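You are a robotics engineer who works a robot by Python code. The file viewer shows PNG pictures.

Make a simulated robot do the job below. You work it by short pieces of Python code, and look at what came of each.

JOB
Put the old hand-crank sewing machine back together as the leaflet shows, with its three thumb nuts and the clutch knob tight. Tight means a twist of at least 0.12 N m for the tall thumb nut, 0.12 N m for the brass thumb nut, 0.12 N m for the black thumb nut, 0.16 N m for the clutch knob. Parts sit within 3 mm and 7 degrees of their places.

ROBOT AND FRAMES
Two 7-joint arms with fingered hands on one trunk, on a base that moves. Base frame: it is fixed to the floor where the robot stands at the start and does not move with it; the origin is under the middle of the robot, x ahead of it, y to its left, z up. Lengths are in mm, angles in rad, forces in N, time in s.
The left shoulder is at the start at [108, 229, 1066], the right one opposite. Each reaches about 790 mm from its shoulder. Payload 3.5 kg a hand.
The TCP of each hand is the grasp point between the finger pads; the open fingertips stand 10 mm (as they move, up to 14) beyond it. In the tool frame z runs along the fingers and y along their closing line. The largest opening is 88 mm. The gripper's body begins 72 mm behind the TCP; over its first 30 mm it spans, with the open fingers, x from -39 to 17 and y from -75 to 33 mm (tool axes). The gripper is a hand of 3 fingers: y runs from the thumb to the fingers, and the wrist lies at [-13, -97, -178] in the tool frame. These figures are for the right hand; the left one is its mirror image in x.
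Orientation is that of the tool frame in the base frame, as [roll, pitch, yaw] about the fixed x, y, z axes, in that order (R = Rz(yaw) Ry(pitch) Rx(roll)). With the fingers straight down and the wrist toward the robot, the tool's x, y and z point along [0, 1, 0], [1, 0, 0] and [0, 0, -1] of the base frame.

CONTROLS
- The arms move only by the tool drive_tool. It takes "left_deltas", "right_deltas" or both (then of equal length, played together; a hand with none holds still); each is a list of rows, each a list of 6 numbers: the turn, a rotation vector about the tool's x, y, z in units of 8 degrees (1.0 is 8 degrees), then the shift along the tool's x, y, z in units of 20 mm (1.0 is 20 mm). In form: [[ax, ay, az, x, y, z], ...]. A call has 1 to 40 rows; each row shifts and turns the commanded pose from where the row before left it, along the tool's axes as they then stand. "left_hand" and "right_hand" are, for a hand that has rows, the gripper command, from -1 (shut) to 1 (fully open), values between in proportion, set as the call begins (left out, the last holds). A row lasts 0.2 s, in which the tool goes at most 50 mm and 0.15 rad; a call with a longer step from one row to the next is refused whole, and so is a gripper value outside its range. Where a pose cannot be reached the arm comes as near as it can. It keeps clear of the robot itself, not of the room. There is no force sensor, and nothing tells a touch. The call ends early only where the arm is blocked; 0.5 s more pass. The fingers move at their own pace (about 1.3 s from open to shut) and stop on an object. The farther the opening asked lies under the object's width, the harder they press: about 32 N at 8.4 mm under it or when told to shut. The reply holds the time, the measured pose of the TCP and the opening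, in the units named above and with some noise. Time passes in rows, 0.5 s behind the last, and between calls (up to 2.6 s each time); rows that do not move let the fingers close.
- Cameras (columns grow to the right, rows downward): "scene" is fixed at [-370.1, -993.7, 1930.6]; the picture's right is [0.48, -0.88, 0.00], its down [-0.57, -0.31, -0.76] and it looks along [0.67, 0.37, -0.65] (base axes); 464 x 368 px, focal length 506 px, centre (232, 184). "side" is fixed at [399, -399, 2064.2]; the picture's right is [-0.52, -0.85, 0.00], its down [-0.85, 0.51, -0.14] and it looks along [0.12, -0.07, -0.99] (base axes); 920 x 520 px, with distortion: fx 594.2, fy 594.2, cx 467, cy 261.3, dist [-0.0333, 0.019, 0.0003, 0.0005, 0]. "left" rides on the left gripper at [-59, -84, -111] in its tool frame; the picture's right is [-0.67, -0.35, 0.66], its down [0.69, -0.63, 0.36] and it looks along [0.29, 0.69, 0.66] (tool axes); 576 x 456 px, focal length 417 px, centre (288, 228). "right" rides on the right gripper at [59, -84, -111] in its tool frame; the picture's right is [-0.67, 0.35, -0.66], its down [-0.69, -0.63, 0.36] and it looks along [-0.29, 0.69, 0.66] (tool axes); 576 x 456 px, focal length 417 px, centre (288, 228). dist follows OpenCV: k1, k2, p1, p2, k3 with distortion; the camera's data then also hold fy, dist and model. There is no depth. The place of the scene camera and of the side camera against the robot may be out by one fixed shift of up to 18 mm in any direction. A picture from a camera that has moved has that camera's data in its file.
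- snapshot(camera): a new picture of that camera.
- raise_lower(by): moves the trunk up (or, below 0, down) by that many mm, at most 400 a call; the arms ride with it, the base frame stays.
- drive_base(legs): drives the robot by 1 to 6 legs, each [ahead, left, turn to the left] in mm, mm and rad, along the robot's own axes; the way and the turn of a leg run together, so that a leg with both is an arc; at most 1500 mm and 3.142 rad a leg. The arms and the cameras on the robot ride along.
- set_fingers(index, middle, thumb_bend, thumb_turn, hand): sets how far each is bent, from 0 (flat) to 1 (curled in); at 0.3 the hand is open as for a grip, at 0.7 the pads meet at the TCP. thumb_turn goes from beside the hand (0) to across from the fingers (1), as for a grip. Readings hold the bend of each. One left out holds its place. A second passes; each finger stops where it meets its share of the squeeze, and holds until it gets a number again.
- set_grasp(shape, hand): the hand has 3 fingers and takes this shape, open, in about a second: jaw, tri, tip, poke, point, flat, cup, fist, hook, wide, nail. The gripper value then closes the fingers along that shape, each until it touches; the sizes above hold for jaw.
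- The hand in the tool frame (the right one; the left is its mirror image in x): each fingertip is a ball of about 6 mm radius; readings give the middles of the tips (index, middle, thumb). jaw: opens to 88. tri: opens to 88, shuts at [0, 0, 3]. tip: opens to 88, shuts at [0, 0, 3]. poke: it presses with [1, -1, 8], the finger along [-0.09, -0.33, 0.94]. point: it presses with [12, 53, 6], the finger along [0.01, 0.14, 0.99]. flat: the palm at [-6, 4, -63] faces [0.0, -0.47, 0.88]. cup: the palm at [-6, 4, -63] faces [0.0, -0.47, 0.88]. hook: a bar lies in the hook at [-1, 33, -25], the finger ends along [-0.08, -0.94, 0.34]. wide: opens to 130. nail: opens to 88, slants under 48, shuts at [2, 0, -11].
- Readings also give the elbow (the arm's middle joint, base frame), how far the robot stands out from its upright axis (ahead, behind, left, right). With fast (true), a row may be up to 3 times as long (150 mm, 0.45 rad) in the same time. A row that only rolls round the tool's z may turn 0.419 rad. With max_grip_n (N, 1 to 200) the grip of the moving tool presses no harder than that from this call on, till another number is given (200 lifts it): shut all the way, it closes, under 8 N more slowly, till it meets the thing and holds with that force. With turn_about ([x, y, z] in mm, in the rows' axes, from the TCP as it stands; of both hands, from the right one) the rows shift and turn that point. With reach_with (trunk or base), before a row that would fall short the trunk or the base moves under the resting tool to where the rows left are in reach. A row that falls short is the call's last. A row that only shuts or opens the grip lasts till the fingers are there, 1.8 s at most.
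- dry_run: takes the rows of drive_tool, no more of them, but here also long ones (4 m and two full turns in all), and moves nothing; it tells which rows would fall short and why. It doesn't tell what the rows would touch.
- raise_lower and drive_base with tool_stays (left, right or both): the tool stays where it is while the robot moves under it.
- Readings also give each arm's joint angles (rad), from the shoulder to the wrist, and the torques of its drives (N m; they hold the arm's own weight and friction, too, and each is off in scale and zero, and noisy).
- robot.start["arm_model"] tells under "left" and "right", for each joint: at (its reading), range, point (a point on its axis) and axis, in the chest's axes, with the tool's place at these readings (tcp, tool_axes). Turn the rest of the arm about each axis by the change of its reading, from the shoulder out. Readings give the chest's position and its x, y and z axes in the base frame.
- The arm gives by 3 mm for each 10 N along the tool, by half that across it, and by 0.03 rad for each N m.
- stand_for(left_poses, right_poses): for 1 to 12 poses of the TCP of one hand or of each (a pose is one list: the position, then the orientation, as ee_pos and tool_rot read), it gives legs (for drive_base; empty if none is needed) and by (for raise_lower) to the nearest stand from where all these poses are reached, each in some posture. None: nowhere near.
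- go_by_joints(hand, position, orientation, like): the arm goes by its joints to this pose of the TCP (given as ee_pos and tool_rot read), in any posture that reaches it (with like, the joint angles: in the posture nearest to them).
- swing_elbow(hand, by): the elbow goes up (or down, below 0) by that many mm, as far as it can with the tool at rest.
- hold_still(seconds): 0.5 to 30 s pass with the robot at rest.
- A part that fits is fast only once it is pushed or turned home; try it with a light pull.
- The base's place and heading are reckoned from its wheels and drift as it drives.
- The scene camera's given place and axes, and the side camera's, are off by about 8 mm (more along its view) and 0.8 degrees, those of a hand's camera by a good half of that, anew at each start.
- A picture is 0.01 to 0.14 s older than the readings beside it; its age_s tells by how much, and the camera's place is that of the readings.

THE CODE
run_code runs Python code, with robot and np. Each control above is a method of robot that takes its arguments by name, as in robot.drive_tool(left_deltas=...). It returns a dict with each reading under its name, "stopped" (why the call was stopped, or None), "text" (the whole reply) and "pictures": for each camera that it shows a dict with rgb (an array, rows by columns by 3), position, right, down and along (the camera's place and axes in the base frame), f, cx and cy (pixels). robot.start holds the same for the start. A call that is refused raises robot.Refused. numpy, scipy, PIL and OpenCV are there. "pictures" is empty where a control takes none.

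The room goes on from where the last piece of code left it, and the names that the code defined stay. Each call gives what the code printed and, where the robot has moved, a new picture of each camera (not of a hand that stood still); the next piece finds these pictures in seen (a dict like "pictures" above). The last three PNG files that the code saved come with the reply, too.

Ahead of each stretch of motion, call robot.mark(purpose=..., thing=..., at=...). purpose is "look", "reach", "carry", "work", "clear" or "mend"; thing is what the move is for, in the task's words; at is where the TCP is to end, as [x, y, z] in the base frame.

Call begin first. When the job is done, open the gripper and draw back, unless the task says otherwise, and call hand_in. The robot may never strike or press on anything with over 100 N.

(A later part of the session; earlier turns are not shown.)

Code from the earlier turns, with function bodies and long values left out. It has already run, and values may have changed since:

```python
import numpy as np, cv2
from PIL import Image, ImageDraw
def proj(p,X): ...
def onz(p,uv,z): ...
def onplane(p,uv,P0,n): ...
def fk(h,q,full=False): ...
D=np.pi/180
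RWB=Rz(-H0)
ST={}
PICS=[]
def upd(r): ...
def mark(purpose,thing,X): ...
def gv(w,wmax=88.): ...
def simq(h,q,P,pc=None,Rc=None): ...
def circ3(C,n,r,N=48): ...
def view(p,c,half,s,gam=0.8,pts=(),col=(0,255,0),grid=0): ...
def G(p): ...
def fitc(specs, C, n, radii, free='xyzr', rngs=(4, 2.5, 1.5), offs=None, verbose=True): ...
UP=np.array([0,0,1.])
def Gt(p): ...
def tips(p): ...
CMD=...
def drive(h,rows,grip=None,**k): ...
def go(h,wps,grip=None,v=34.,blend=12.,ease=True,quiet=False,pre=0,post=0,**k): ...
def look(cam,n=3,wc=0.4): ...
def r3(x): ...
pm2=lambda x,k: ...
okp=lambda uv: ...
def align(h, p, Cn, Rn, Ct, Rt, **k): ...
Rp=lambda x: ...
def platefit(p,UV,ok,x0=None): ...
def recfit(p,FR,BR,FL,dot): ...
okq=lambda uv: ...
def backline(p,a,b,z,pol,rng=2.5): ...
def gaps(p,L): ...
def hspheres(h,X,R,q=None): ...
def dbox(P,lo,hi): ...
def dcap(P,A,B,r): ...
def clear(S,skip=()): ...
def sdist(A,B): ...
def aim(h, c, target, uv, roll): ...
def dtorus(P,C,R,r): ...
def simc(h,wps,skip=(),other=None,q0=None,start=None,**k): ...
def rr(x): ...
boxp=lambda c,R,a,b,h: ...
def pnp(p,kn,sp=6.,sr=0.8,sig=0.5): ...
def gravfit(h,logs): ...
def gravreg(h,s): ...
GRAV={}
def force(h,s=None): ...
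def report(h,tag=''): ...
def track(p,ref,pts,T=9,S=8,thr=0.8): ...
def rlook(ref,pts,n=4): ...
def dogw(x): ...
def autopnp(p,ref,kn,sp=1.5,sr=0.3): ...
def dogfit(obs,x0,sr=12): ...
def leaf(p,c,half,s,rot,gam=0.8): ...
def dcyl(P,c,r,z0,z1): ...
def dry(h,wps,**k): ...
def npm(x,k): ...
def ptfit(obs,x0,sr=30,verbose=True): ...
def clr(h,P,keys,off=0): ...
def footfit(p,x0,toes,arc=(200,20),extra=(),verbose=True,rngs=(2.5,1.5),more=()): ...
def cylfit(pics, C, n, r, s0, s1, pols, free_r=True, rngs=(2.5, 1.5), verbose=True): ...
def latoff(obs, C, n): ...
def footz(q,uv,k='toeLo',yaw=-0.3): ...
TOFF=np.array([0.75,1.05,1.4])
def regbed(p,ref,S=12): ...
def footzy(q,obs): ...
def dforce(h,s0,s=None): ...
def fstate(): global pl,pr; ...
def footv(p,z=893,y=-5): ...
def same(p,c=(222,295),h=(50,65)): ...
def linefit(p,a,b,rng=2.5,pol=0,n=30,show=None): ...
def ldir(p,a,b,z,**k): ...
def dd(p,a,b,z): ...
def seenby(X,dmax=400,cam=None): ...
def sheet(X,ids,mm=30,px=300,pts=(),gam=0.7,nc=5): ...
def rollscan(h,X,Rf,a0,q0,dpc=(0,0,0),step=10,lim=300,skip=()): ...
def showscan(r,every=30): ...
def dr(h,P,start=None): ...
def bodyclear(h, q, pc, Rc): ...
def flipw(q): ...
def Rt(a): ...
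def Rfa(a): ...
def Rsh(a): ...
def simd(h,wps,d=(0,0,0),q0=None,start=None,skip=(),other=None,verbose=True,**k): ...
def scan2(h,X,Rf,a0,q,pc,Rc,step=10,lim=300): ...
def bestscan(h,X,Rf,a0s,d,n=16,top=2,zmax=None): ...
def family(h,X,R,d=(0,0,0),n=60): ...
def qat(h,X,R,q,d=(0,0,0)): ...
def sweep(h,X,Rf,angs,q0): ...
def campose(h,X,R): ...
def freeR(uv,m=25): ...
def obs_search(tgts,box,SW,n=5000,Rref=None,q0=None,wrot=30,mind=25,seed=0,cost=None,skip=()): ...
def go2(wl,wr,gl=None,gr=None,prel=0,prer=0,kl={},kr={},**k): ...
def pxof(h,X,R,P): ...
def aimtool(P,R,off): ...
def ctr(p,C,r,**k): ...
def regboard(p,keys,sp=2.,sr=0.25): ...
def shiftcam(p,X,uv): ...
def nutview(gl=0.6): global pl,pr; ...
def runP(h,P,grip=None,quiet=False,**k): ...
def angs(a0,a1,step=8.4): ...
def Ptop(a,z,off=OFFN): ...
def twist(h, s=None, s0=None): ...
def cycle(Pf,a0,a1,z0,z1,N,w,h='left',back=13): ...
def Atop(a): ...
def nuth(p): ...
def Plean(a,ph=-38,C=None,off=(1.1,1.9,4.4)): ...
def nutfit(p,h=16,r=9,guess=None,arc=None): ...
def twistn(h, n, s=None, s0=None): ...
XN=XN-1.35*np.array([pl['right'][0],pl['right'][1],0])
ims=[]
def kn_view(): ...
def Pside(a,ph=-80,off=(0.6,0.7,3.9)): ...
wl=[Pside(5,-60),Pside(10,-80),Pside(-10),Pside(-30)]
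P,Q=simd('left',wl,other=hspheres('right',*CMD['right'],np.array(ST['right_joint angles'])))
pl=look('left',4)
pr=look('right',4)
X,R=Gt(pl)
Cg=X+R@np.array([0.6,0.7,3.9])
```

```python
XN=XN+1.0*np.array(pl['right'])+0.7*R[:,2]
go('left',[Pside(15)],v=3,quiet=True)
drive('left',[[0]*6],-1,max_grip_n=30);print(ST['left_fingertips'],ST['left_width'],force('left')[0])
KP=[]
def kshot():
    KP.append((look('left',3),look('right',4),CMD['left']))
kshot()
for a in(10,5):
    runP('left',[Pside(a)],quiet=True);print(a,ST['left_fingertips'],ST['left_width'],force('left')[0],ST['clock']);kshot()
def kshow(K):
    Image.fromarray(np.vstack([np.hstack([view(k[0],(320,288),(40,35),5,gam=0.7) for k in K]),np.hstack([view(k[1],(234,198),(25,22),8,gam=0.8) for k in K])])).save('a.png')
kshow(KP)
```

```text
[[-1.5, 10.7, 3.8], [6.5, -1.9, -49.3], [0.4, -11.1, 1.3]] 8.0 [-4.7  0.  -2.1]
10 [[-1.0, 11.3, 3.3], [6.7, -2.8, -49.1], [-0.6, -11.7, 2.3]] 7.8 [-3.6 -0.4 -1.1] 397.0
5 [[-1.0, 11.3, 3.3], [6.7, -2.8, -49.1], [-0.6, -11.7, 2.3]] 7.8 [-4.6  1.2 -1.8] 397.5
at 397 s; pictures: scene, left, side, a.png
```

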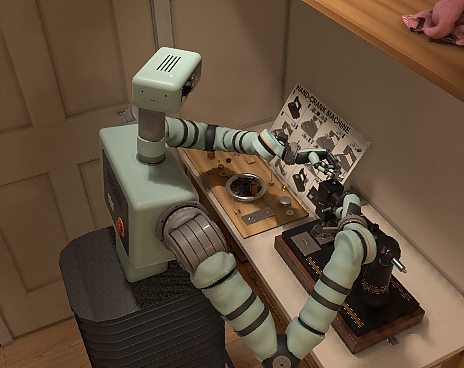

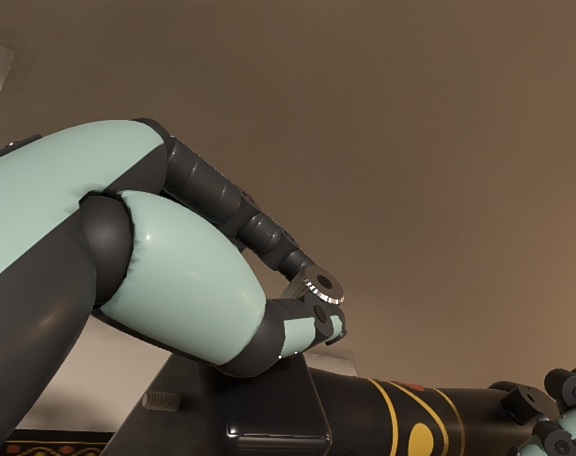

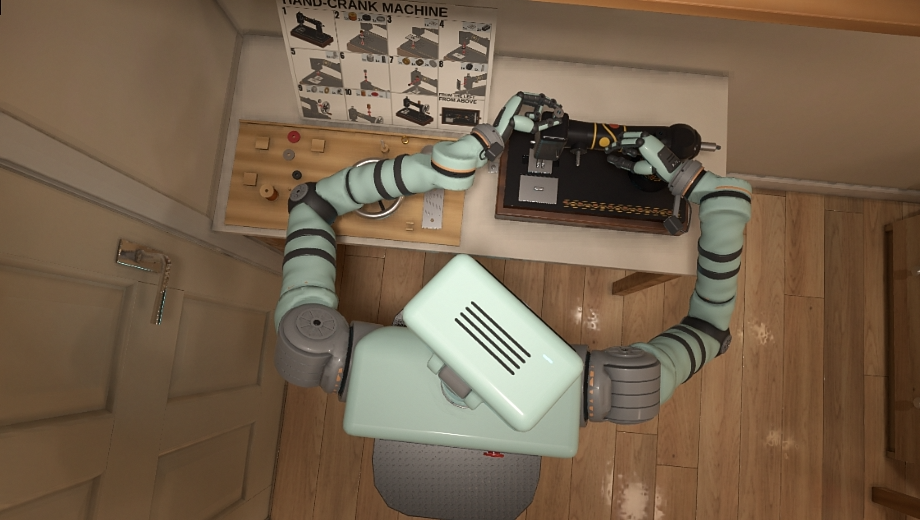

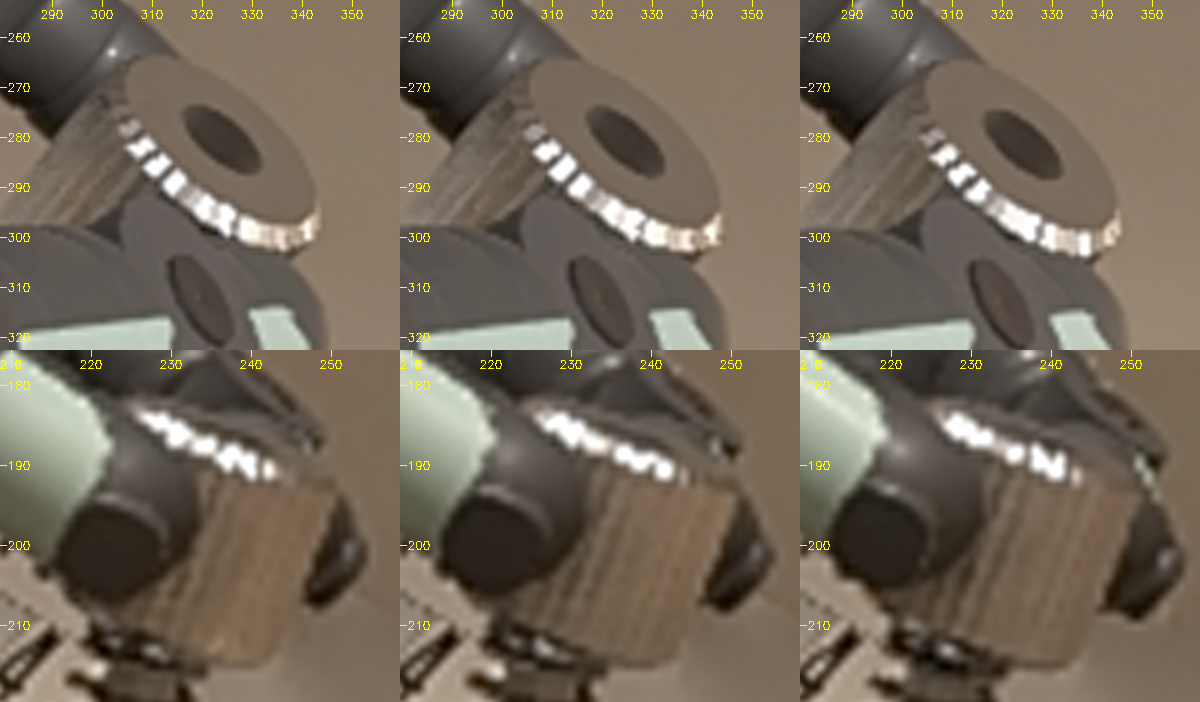

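```python
def teeth(p,uv0,n=UP,rr=8.55,dz=0.45,a0=-35,a1=45,C0=None,rh=3.3):
    X,R=Gt(p);C=onplane(p,uv0,C0,n) if C0 is not None else onz(p,uv0,X[2]+8)
    f=fitc([(p,0,{})],C,n,[rh],free='xy',rngs=(3,1.5),verbose=False);C=f['C']
    d=p['position']-C;az=np.arctan2(d[1],d[0]);A=np.arange(a0,a1,0.5)
    P=C+rr*np.c_[np.cos(az+A*D),np.sin(az+A*D),0*A]-dz*n;uv=proj(p,P).astype(np.float32)
    g=p['rgb'].astype(np.float32).mean(2);v=cv2.remap(g,uv[:,0][None],uv[:,1][None],cv2.INTER_CUBIC)[0]
    return A+az/D,v
def phase(A,v,per):
    w=np.hanning(len(A));v=v-np.convolve(np.pad(v,12,'edge'),np.ones(25)/25,'valid');z=np.sum(w*v*np.exp(-2j*np.pi*A/per));return (-np.angle(z)/2/np.pi*per)%per,abs(z)/w.sum()
A,v=teeth(KP[0][0],(324,280.5))
print([(round(360/n_,1),round(phase(A,v,360/n_)[1],1)) for n_ in range(24,44,2)])
for a in(0,-5):
    runP('left',[Pside(a)],quiet=True);print(a,ST['left_fingertips'],ST['left_width'],force('left')[0],ST['clock']);kshot()
kshow(KP[-3:])
for per in(12,11.25,10):
    print(per,[np.round(phase(*teeth(k[0],(324,280.5)),per),1).tolist() for k in KP])
```

```text
[(15.0, np.float64(15.6)), (13.8, np.float64(24.0)), (12.9, np.float64(29.1)), (12.0, np.float64(26.7)), (11.2, np.float64(17.3)), (10.6, np.float64(14.0)), (10.0, np.float64(22.4)), (9.5, np.float64(26.0)), (9.0, np.float64(21.2)), (8.6, np.float64(11.9))]
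0 [[-1.0, 9.5, 2.8], [6.7, -2.8, -49.1], [-0.6, -11.7, 2.3]] 7.7 [-3.4  0.1 -1.3] 398.1
-5 [[-1.0, 9.5, 2.8], [6.7, -2.8, -49.1], [-0.6, -11.7, 2.3]] 7.7 [-1.3 -2.  -0.9] 398.7
12 [[10.9, 26.7], [7.1, 28.6], [2.6, 30.1], [9.5, 32.8], [4.7, 30.5]]
11.25 [[7.6, 17.3], [3.7, 21.8], [10.4, 25.7], [5.4, 30.8], [0.6, 30.8]]
10 [[0.4, 22.4], [6.9, 21.9], [2.9, 25.9], [8.2, 27.4], [3.7, 29.4]]
at 399 s; pictures: scene, left, side, a.png
```

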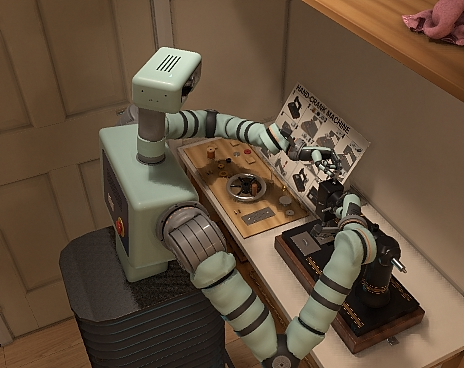

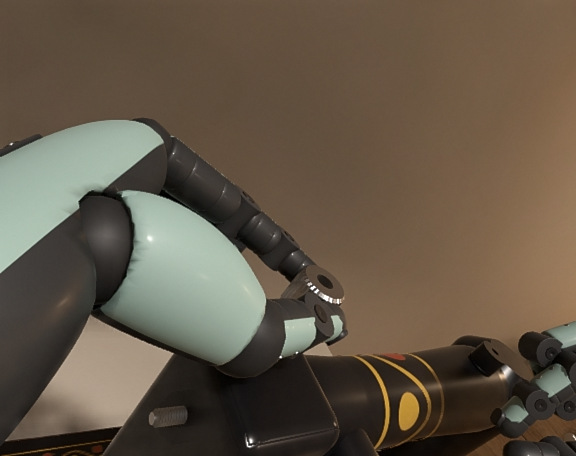

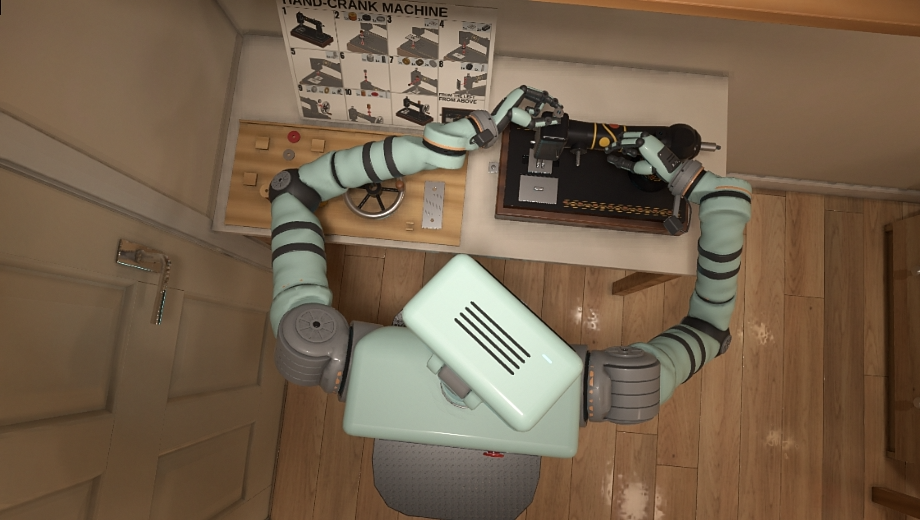

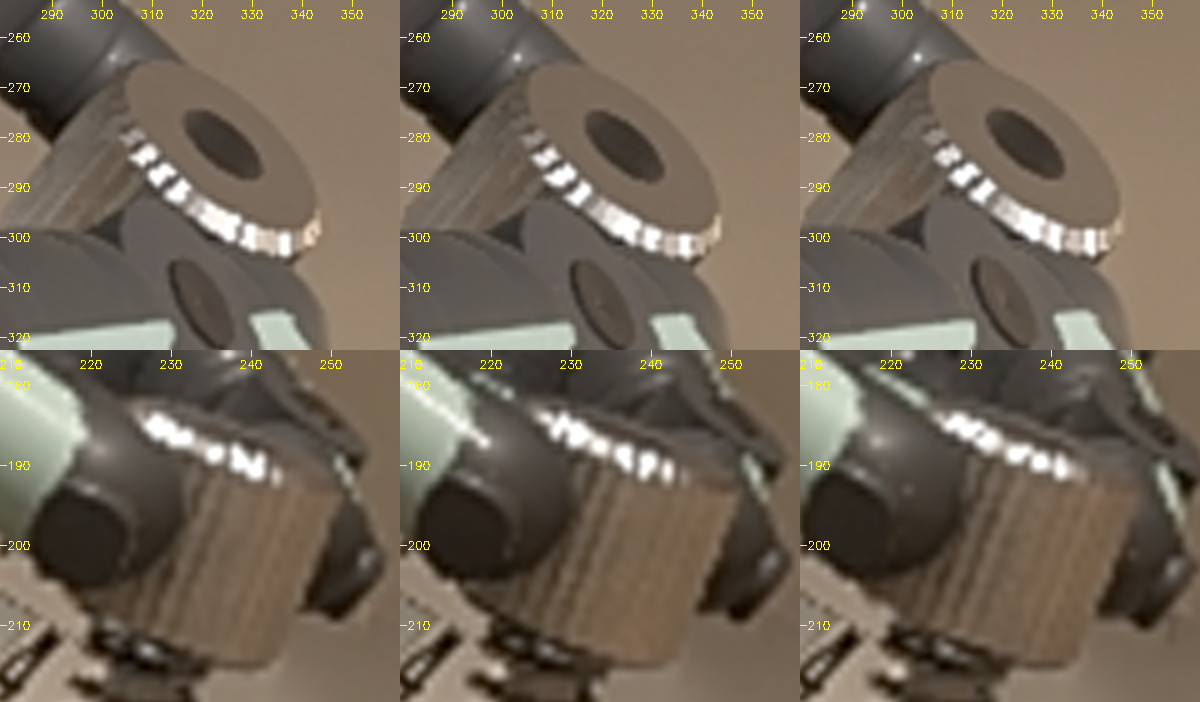

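```python
P=[Pside(a) for a in range(-10,-81,-5)]
o=simq('left',np.array(ST['left_joint angles']),P);print([(a,q.round(1).tolist(),round(e)) for a,(q,e) in list(zip(range(-10,-81,-5),o))[::2]])
print([clear(hspheres('left',X_,R_,q)) for (X_,R_),(q,e) in list(zip(P,o))[::3]])
def turnsteps(As,uv=(324,282),per=12.):
    ph=phase(*teeth(KP[-1][0],uv),per)[0];a_=turnsteps.a;slips=0
    for a in As:
        runP('left',[Pside(a)],quiet=True);kshot();p2=phase(*teeth(KP[-1][0],uv),per)[0];d=(p2-ph+per*0.85)%per-per*0.85
        print(a,'hand',a-a_,'nut',round(d,1),ST['left_fingertips'][::2],ST['left_width'],force('left')[0]);ph=p2
        slips+=d>(a-a_)*0.35;a_=a;turnsteps.a=a
        if slips>=2: break
    kshow(KP[-3:])
turnsteps.a=-5
turnsteps([-12,-19,-26,-33])
```

```text
[(-10, [1.2, 0.7, -0.9, 1.9, 0.8, -0.5, 2.2], 0), (-20, [1.5, 0.8, -1.4, 1.7, 1.1, 0.0, 1.9], 0), (-30, [1.9, 0.7, -1.8, 1.6, 0.9, 0.5, 2.1], 0), (-40, [1.9, 0.6, -2.0, 1.4, 0.6, 0.9, 2.2], 0), (-50, [1.9, 0.5, -2.0, 1.1, 0.4, 1.2, 2.2], 0), (-60, [1.9, 0.4, -2.0, 0.8, 0.2, 1.5, 2.2], 0), (-70, [1.7, 0.0, -1.9, 0.1, -0.3, 2.1, 2.1], 9), (-80, [1.7, 0.0, -1.5, 0.1, -0.8, 2.3, 2.1], 40)]
[(15.2, 'head', 0), (14.2, 'head', 5), (12.0, 'head', 5), (13.6, 'head', 5), (15.2, 'head', 0)]
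-12 hand -7 nut -6.4 [[-1.0, 9.5, 2.8], [-0.6, -11.7, 2.3]] 7.7 [-1.6 -2.7 -1.1]
-19 hand -7 nut -7.7 [[-1.7, 11.3, 2.7], [-0.6, -11.7, 2.3]] 7.8 [-2.3 -2.6 -0.9]
-26 hand -7 nut -6.3 [[-1.0, 10.2, 2.9], [-0.6, -11.7, 2.3]] 7.8 [-2.2 -0.5 -0.1]
-33 hand -7 nut -6.7 [[-1.0, 10.2, 2.9], [-0.6, -11.7, 2.3]] 7.7 [-3.8 -2.5 -0. ]
at 401 s; pictures: scene, left, side, a.png
```

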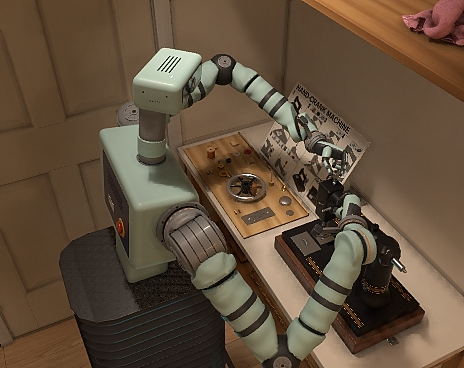

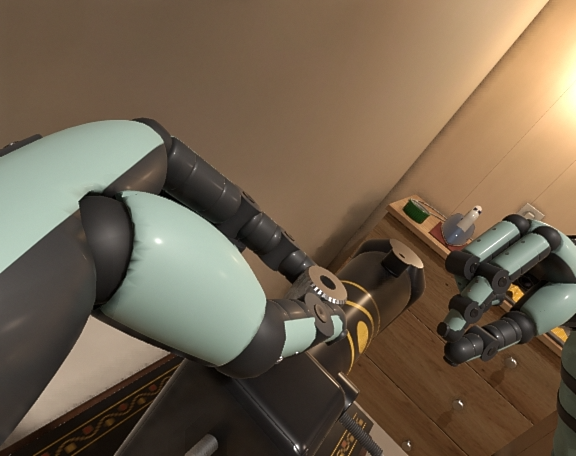

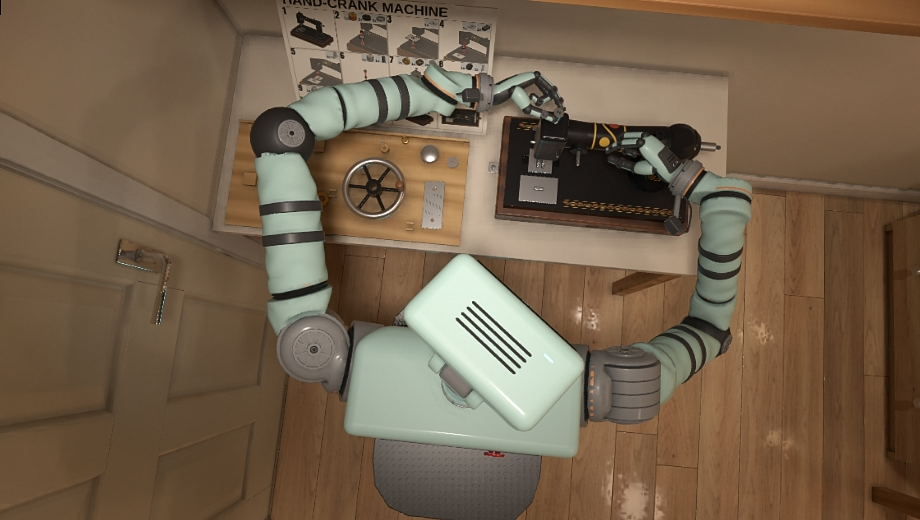

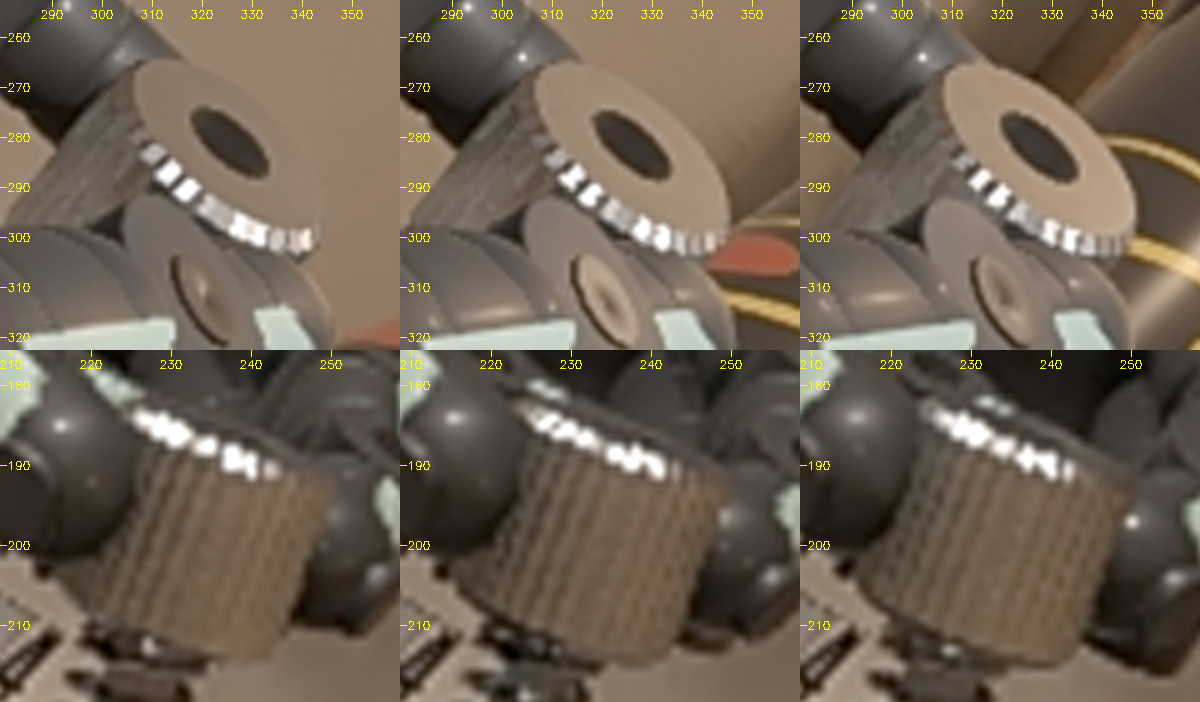

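```python
XN=XN+np.array([-0.6,-0.6,0])
turnsteps([-40,-47,-54,-61],uv=(327,282))
```

```text
-40 hand -7 nut -6.7 [[-0.1, 9.9, 2.7], [-0.6, -11.7, 2.3]] 8.4 [-3.7  1.5 -2.6]
-47 hand -7 nut -6.4 [[-0.1, 9.9, 2.7], [-0.7, -12.6, 2.5]] 8.5 [-1.7  1.3 -1.3]
-54 hand -7 nut -7.5 [[-0.1, 9.9, 2.7], [-0.7, -12.6, 2.5]] 8.5 [-2.4  1.4 -2.7]
-61 hand -7 nut -6.6 [[-0.1, 9.9, 2.7], [-0.7, -12.6, 2.5]] 7.9 [-2.6  0.7 -2.5]
at 404 s; pictures: scene, left, side, a.png
```

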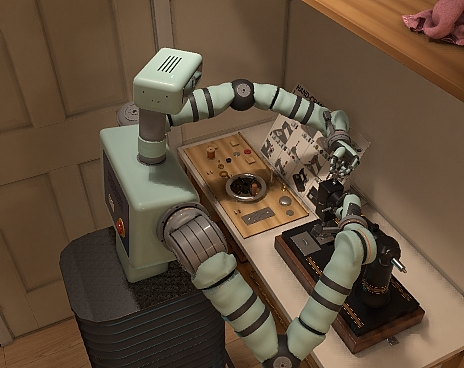

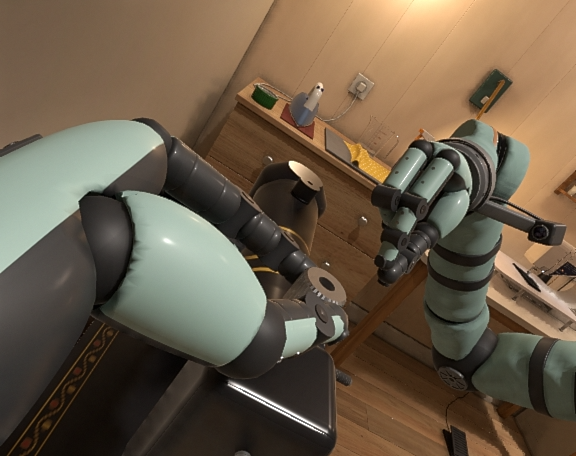

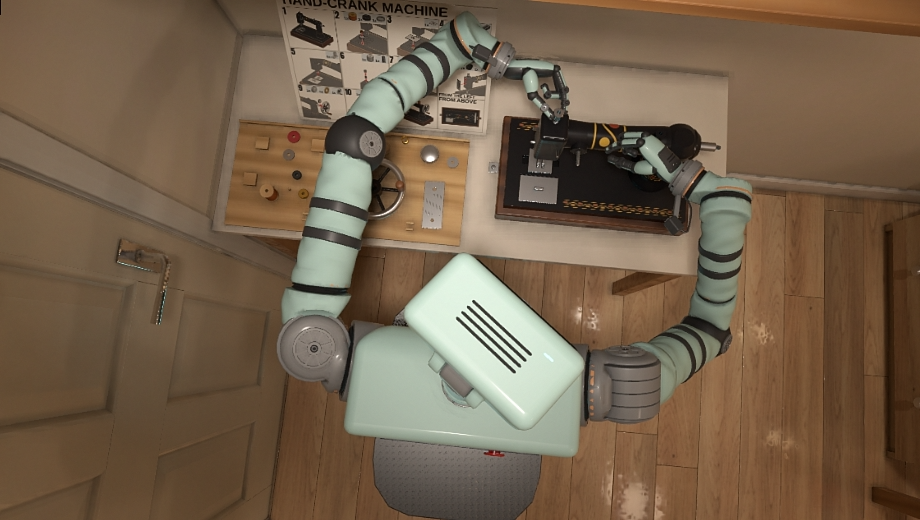

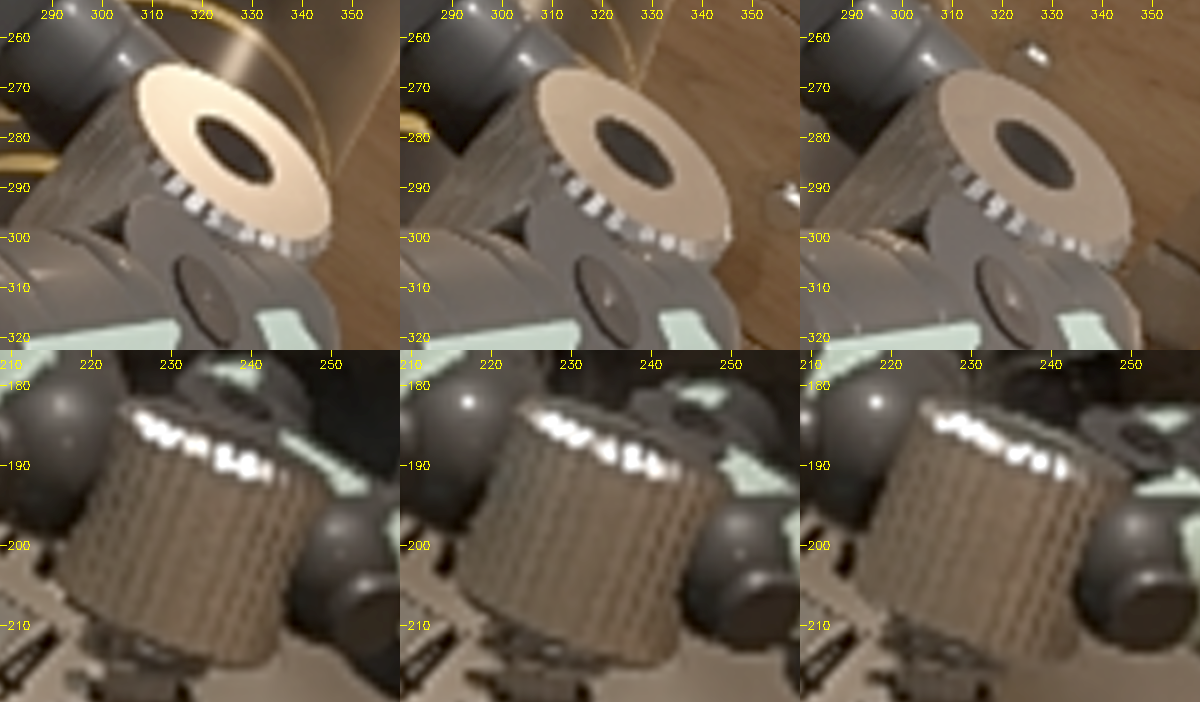

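```python
PI={p['id']:p for p in PICS}
def shift_of(p,ref,box,S=4):
    x0,y0,x1,y1=box;a=cv2.resize(ref['rgb'][y0:y1,x0:x1].astype(np.float32).mean(2),None,fx=8,fy=8,interpolation=cv2.INTER_CUBIC);b=cv2.resize(p['rgb'][y0-S:y1+S,x0-S:x1+S].astype(np.float32).mean(2),None,fx=8,fy=8,interpolation=cv2.INTER_CUBIC)
    m=cv2.matchTemplate(b,a,cv2.TM_CCOEFF_NORMED);k=np.unravel_index(m.argmax(),m.shape);return np.array([k[1],k[0]])/8-S,m.max()
ids=[177,190,192,194,196,198,200,204,KP[0][1]['id'],KP[4][1]['id'],KP[8][1]['id'],KP[-1][1]['id']]
ims=[]
for i in ids:
    sh,m=shift_of(PI[i],PI[177],(135,325,205,370));p=dict(PI[i]);p['rgb']=cv2.warpAffine(p['rgb'],np.array([[1,0,-sh[0]],[0,1,-sh[1]]]),(576,456),flags=cv2.INTER_CUBIC)
    im=view(p,(230,215),(17,36),8,gam=0.8,pts=[[(238,214),(224,232),(236,184)]]);cv2.putText(im,str(i),(200,560),0,0.7,(0,255,255),2);ims.append(im)
Image.fromarray(np.vstack([np.hstack(ims[:6]),np.hstack(ims[6:])])).save('a.png')
```

```text
at 404 s; pictures: a.png
```

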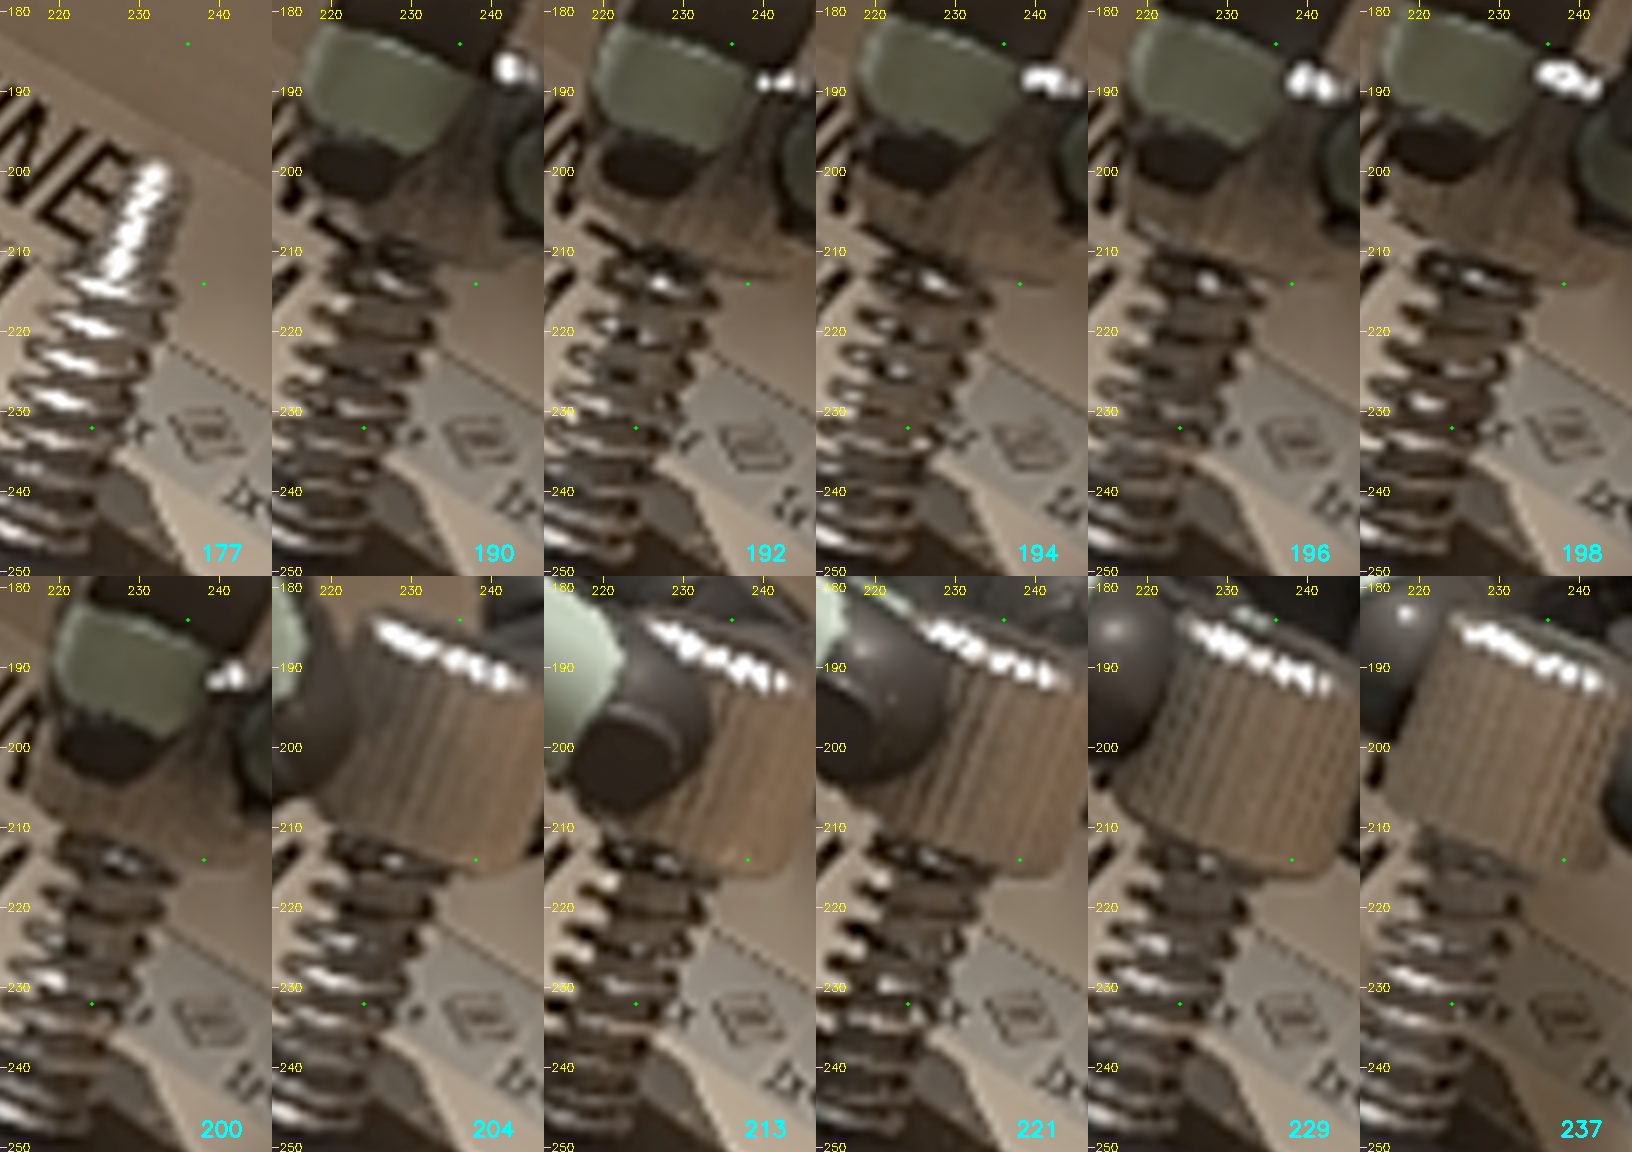

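```python
def turnsteps(As,uv=(324,282),per=12.,Pf=None,tf=None,stop=2):
    Pf=Pf or Pside;tf=tf or (lambda p:teeth(p,uv))
    ph=phase(*tf(KP[-1][0]),per)[0];a_=turnsteps.a;slips=0
    for a in As:
        n=int(np.ceil(abs(a-a_)/8.3));runP('left',[Pf(b) for b in np.linspace(a_,a,n+1)[1:]],quiet=True);kshot();p2=phase(*tf(KP[-1][0]),per)[0]
        lag=((p2-ph)-(a-a_)+2)%per-2
        print(a,'hand',a-a_,'lag',round(lag,1),ST['left_fingertips'][::2],ST['left_width'],force('left')[0]);ph=p2
        slips+=lag>2.2;a_=a;turnsteps.a=a
        if slips>=stop: break
    kshow(KP[-3:])
drive('left',[[0]*6],gv(29))
XN=XN+np.array([0.6,0.6,-0.3])
runP('left',[Pside(a) for a in angs(-61,20)])
pl=look('left',3);f=fitc([(pl,0,{})],onz(pl,(325,281),Gt(pl)[0][2]+7.3),UP,[3.3],free='xy',rngs=(5,3,1.5));print(proj(pl,f['C']))
Image.fromarray(view(pl,(315,290),(60,60),6,gam=0.6,pts=[[(324,280.5)]])).save('a.png')
```

```text
left t 408.6 cmd [ 950.4 -213.8 1085.9] rd [ 2.7 -2.1  3.9] G [ 1.2 -0.5  3.3] rot [ 0.  -0.1  0.2] w 32.0 F [-3.7  3.7 -0.1] t567 [-0.08  0.01  0.05]
     q [ 0.88  0.21 -0.7   2.05  0.29 -1.35  2.53]
C [ 951.65 -217.51 1095.35] n  r [3.3] o  N [72] med 0.04
[326.65 281.22]
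at 409 s; pictures: scene, left, side, a.png
```

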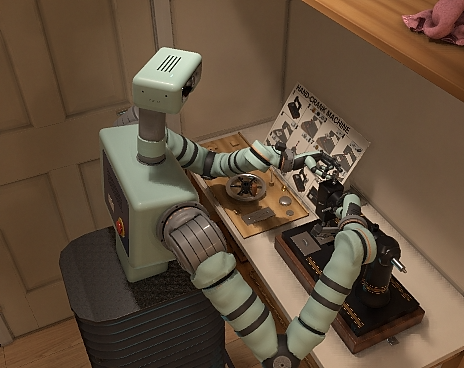

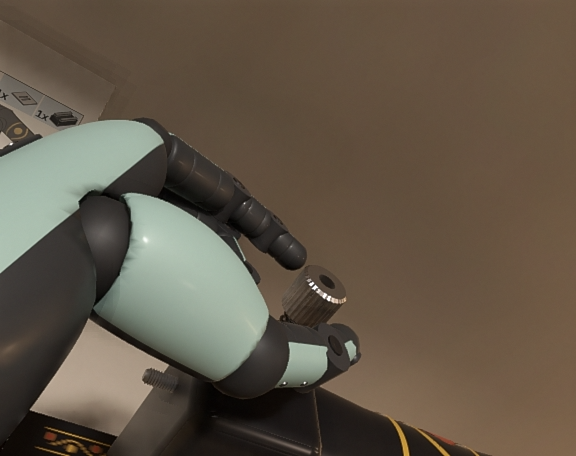

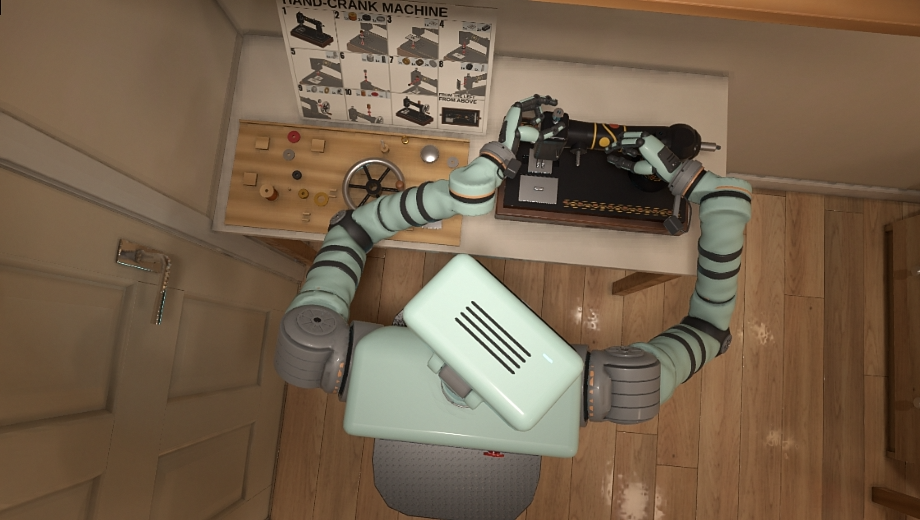

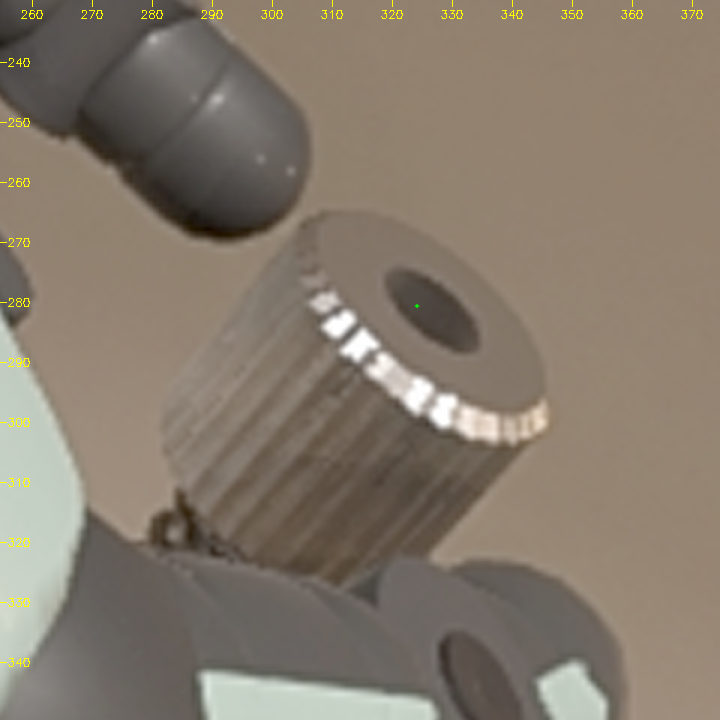

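```python
XN=XN+0.7*np.array(pl['right'])
runP('left',[Pside(20)],quiet=True)
drive('left',[[0]*6],-1,max_grip_n=30);print(ST['left_fingertips'],ST['left_width'],force('left')[0])
kshot();turnsteps.a=20
turnsteps([4,-12,-28,-44,-60],uv=(325,282))
```

```text
[[0.5, 11.0, 3.2], [6.9, -2.6, -43.7], [0.3, -11.7, 1.9]] 11.9 [-1.4  1.7 -0.6]
4 hand -16 lag 2.3 [[0.5, 11.0, 3.2], [-0.2, -12.7, 1.8]] 10.4 [1.2 0.4 0.6]
-12 hand -16 lag 0.3 [[0.5, 11.0, 3.2], [-0.9, -11.7, 1.4]] 10.3 [-1.7 -0.   0.2]
-28 hand -16 lag 1.6 [[-1.6, 10.5, 2.9], [0.0, -13.1, 1.3]] 9.8 [-0.9 -3.3 -1.9]
-44 hand -16 lag 0.0 [[0.2, 9.6, 3.2], [-0.3, -11.5, 2.4]] 9.7 [-1.1 -2.8 -2.3]
-60 hand -16 lag -0.4 [[0.2, 9.6, 3.2], [-0.3, -11.9, 1.1]] 9.6 [-3.  -2.5 -2.7]
at 415 s; pictures: scene, left, side, a.png
```

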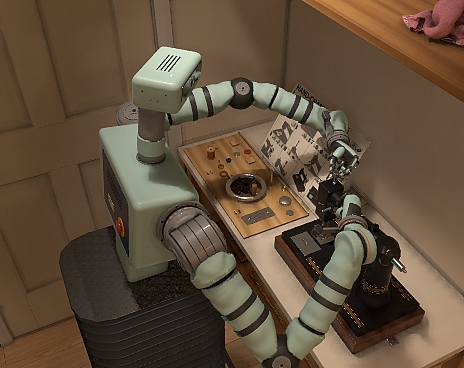

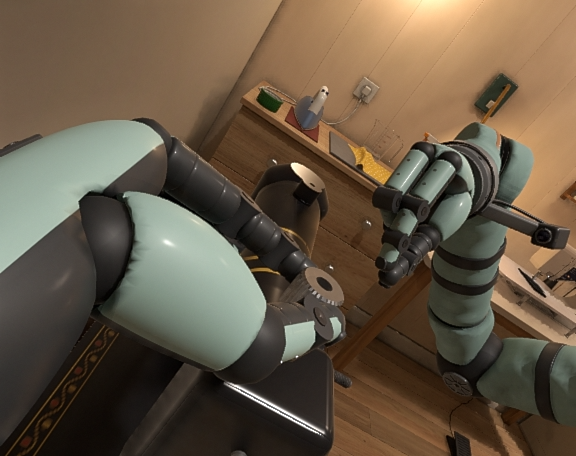

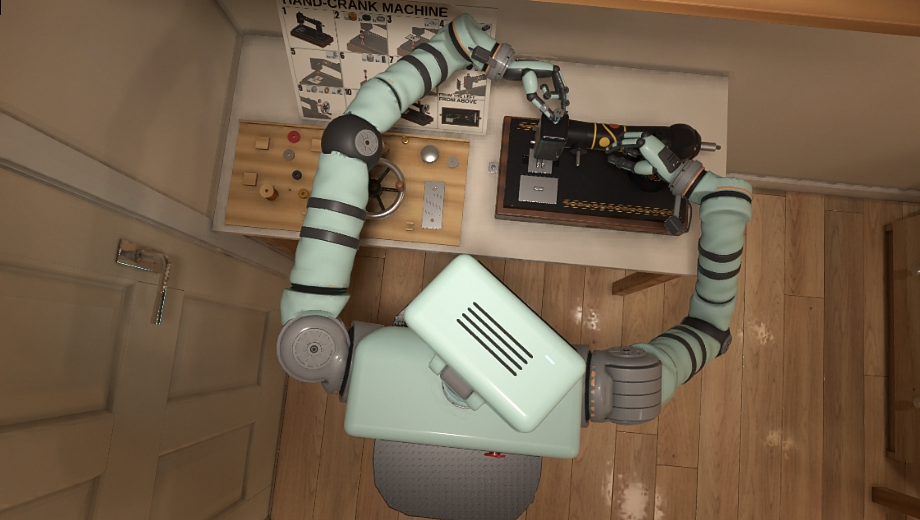

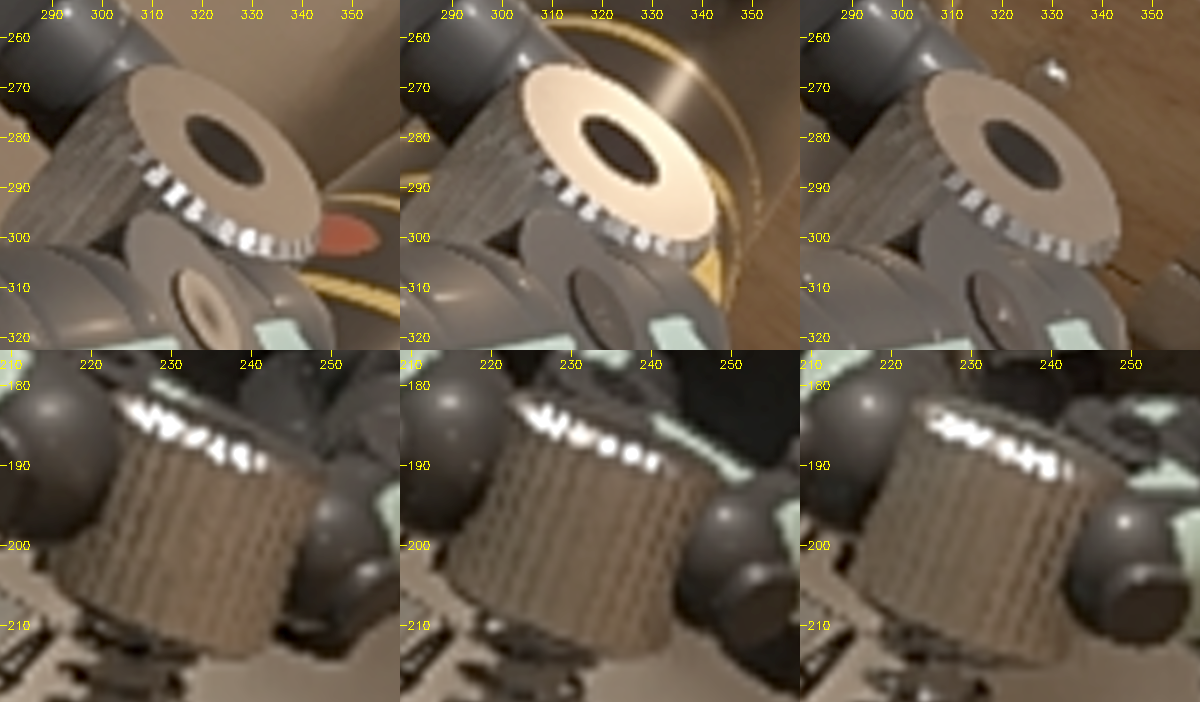

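```python
PI={p['id']:p for p in PICS}
def reg177(p):
    sh,m=shift_of(p,PI[177],(135,325,205,370));q=dict(p);q['rgb']=cv2.warpAffine(p['rgb'],np.array([[1,0,-sh[0]],[0,1,-sh[1]]]),(576,456),flags=cv2.INTER_CUBIC);return q
def hl(p):
    g=reg177(p)['rgb'].astype(float).min(2)[180:198,222:246];w=np.clip(g-185,0,None);yy,xx=np.mgrid[180:198,222:246];x=(w*xx).sum()/w.sum();y=(w*yy).sum()/w.sum()
    return round(y-(x-234)*0.37,2),round(x,1)
print('204',hl(PI[204]));print([(k[1]['id'],)+hl(k[1]) for k in KP])
Image.fromarray(np.hstack([view(reg177(p),(230,212),(22,36),9,gam=0.8,pts=[[(238,214),(224,232),(236,184)]]) for p in(PI[204],KP[13][1],KP[15][1],KP[-1][1])])).save('a.png')
```

```text
204 (np.float64(188.36), np.float64(233.1))
[(213, np.float64(188.54), np.float64(234.3)), (215, np.float64(187.91), np.float64(234.1)), (217, np.float64(187.99), np.float64(234.1)), (219, np.float64(188.6), np.float64(234.0)), (221, np.float64(188.2), np.float64(233.6)), (223, np.float64(188.82), np.float64(234.1)), (225, np.float64(189.37), np.float64(233.3)), (227, np.float64(190.16), np.float64(234.2)), (229, np.float64(188.78), np.float64(233.4)), (231, np.float64(188.51), np.float64(233.4)), (233, np.float64(188.74), np.float64(233.9)), (235, np.float64(188.63), np.float64(233.4)), (237, np.float64(188.47), np.float64(233.0)), (240, np.float64(188.34), np.float64(234.1)), (242, np.float64(188.59), np.float64(233.8)), (244, np.float64(189.2), np.float64(233.8)), (246, np.float64(189.1), np.float64(232.6)), (248, np.float64(189.15), np.float64(232.7)), (250, np.float64(189.39), np.float64(233.6))]
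at 415 s; pictures: a.png
```

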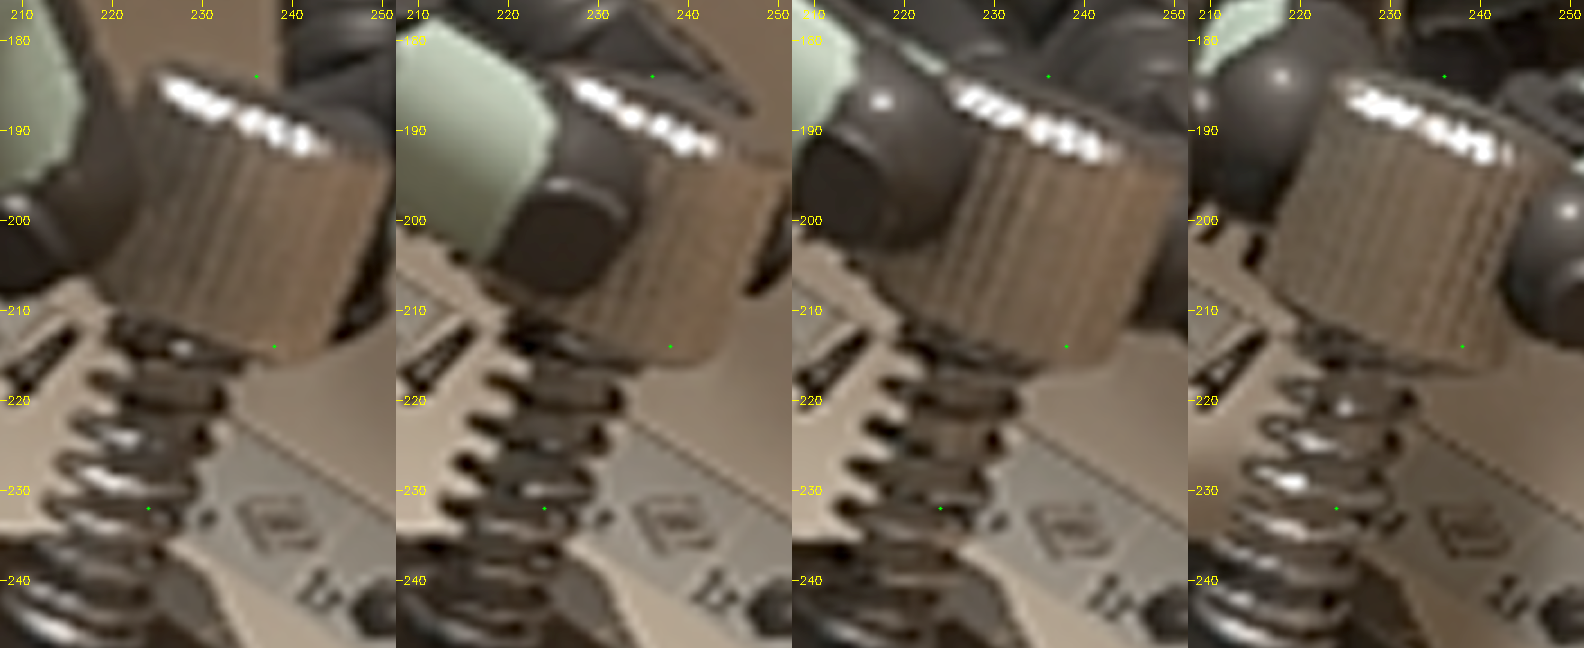

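```python
UVH=np.array([324.,280.5])
def sidecycle(N,a0=20,a1=-60,w=29,chk=18):
    global XN
    drive('left',[[0]*6],gv(w))
    runP('left',[Pside(a) for a in angs(turnsteps.a,a0)],quiet=True)
    p=look('left',2);f=fitc([(p,0,{})],onz(p,(325,281),Gt(p)[0][2]+7.3),UP,[3.3],free='xy',rngs=(5,3,1.5),verbose=False);e=proj(p,f['C']).ravel()-UVH
    dd_=(e[0]*np.array(p['right'])+e[1]*np.array(p['down']))*0.34
    if np.linalg.norm(dd_)>0.6 and np.linalg.norm(dd_)<3: XN=XN+dd_;runP('left',[Pside(a0)],grip=-1,max_grip_n=N,quiet=True)
    drive('left',[[0]*6],-1,max_grip_n=N);print('off',e.round(1),'w',ST['left_width'],force('left')[0])
    runP('left',[Pside(a) for a in angs(a0,a1+chk)],quiet=True);kshot();turnsteps.a=a1+chk
    turnsteps([a1],uv=(325,282));print('height',hl(KP[-1][1]),'t',ST['clock'])
sidecycle(20)
```

```text
off [-1.1  1. ] w 10.9 [-0.2 -1.  -3.5]
-60 hand -18 lag -0.3 [[-0.5, 10.9, 3.1], [0.2, -13.0, 2.7]] 11.2 [-4.2 -2.7 -5. ]
height (np.float64(189.67), np.float64(234.1)) t 426.1
at 426 s; pictures: scene, side, a.png
```

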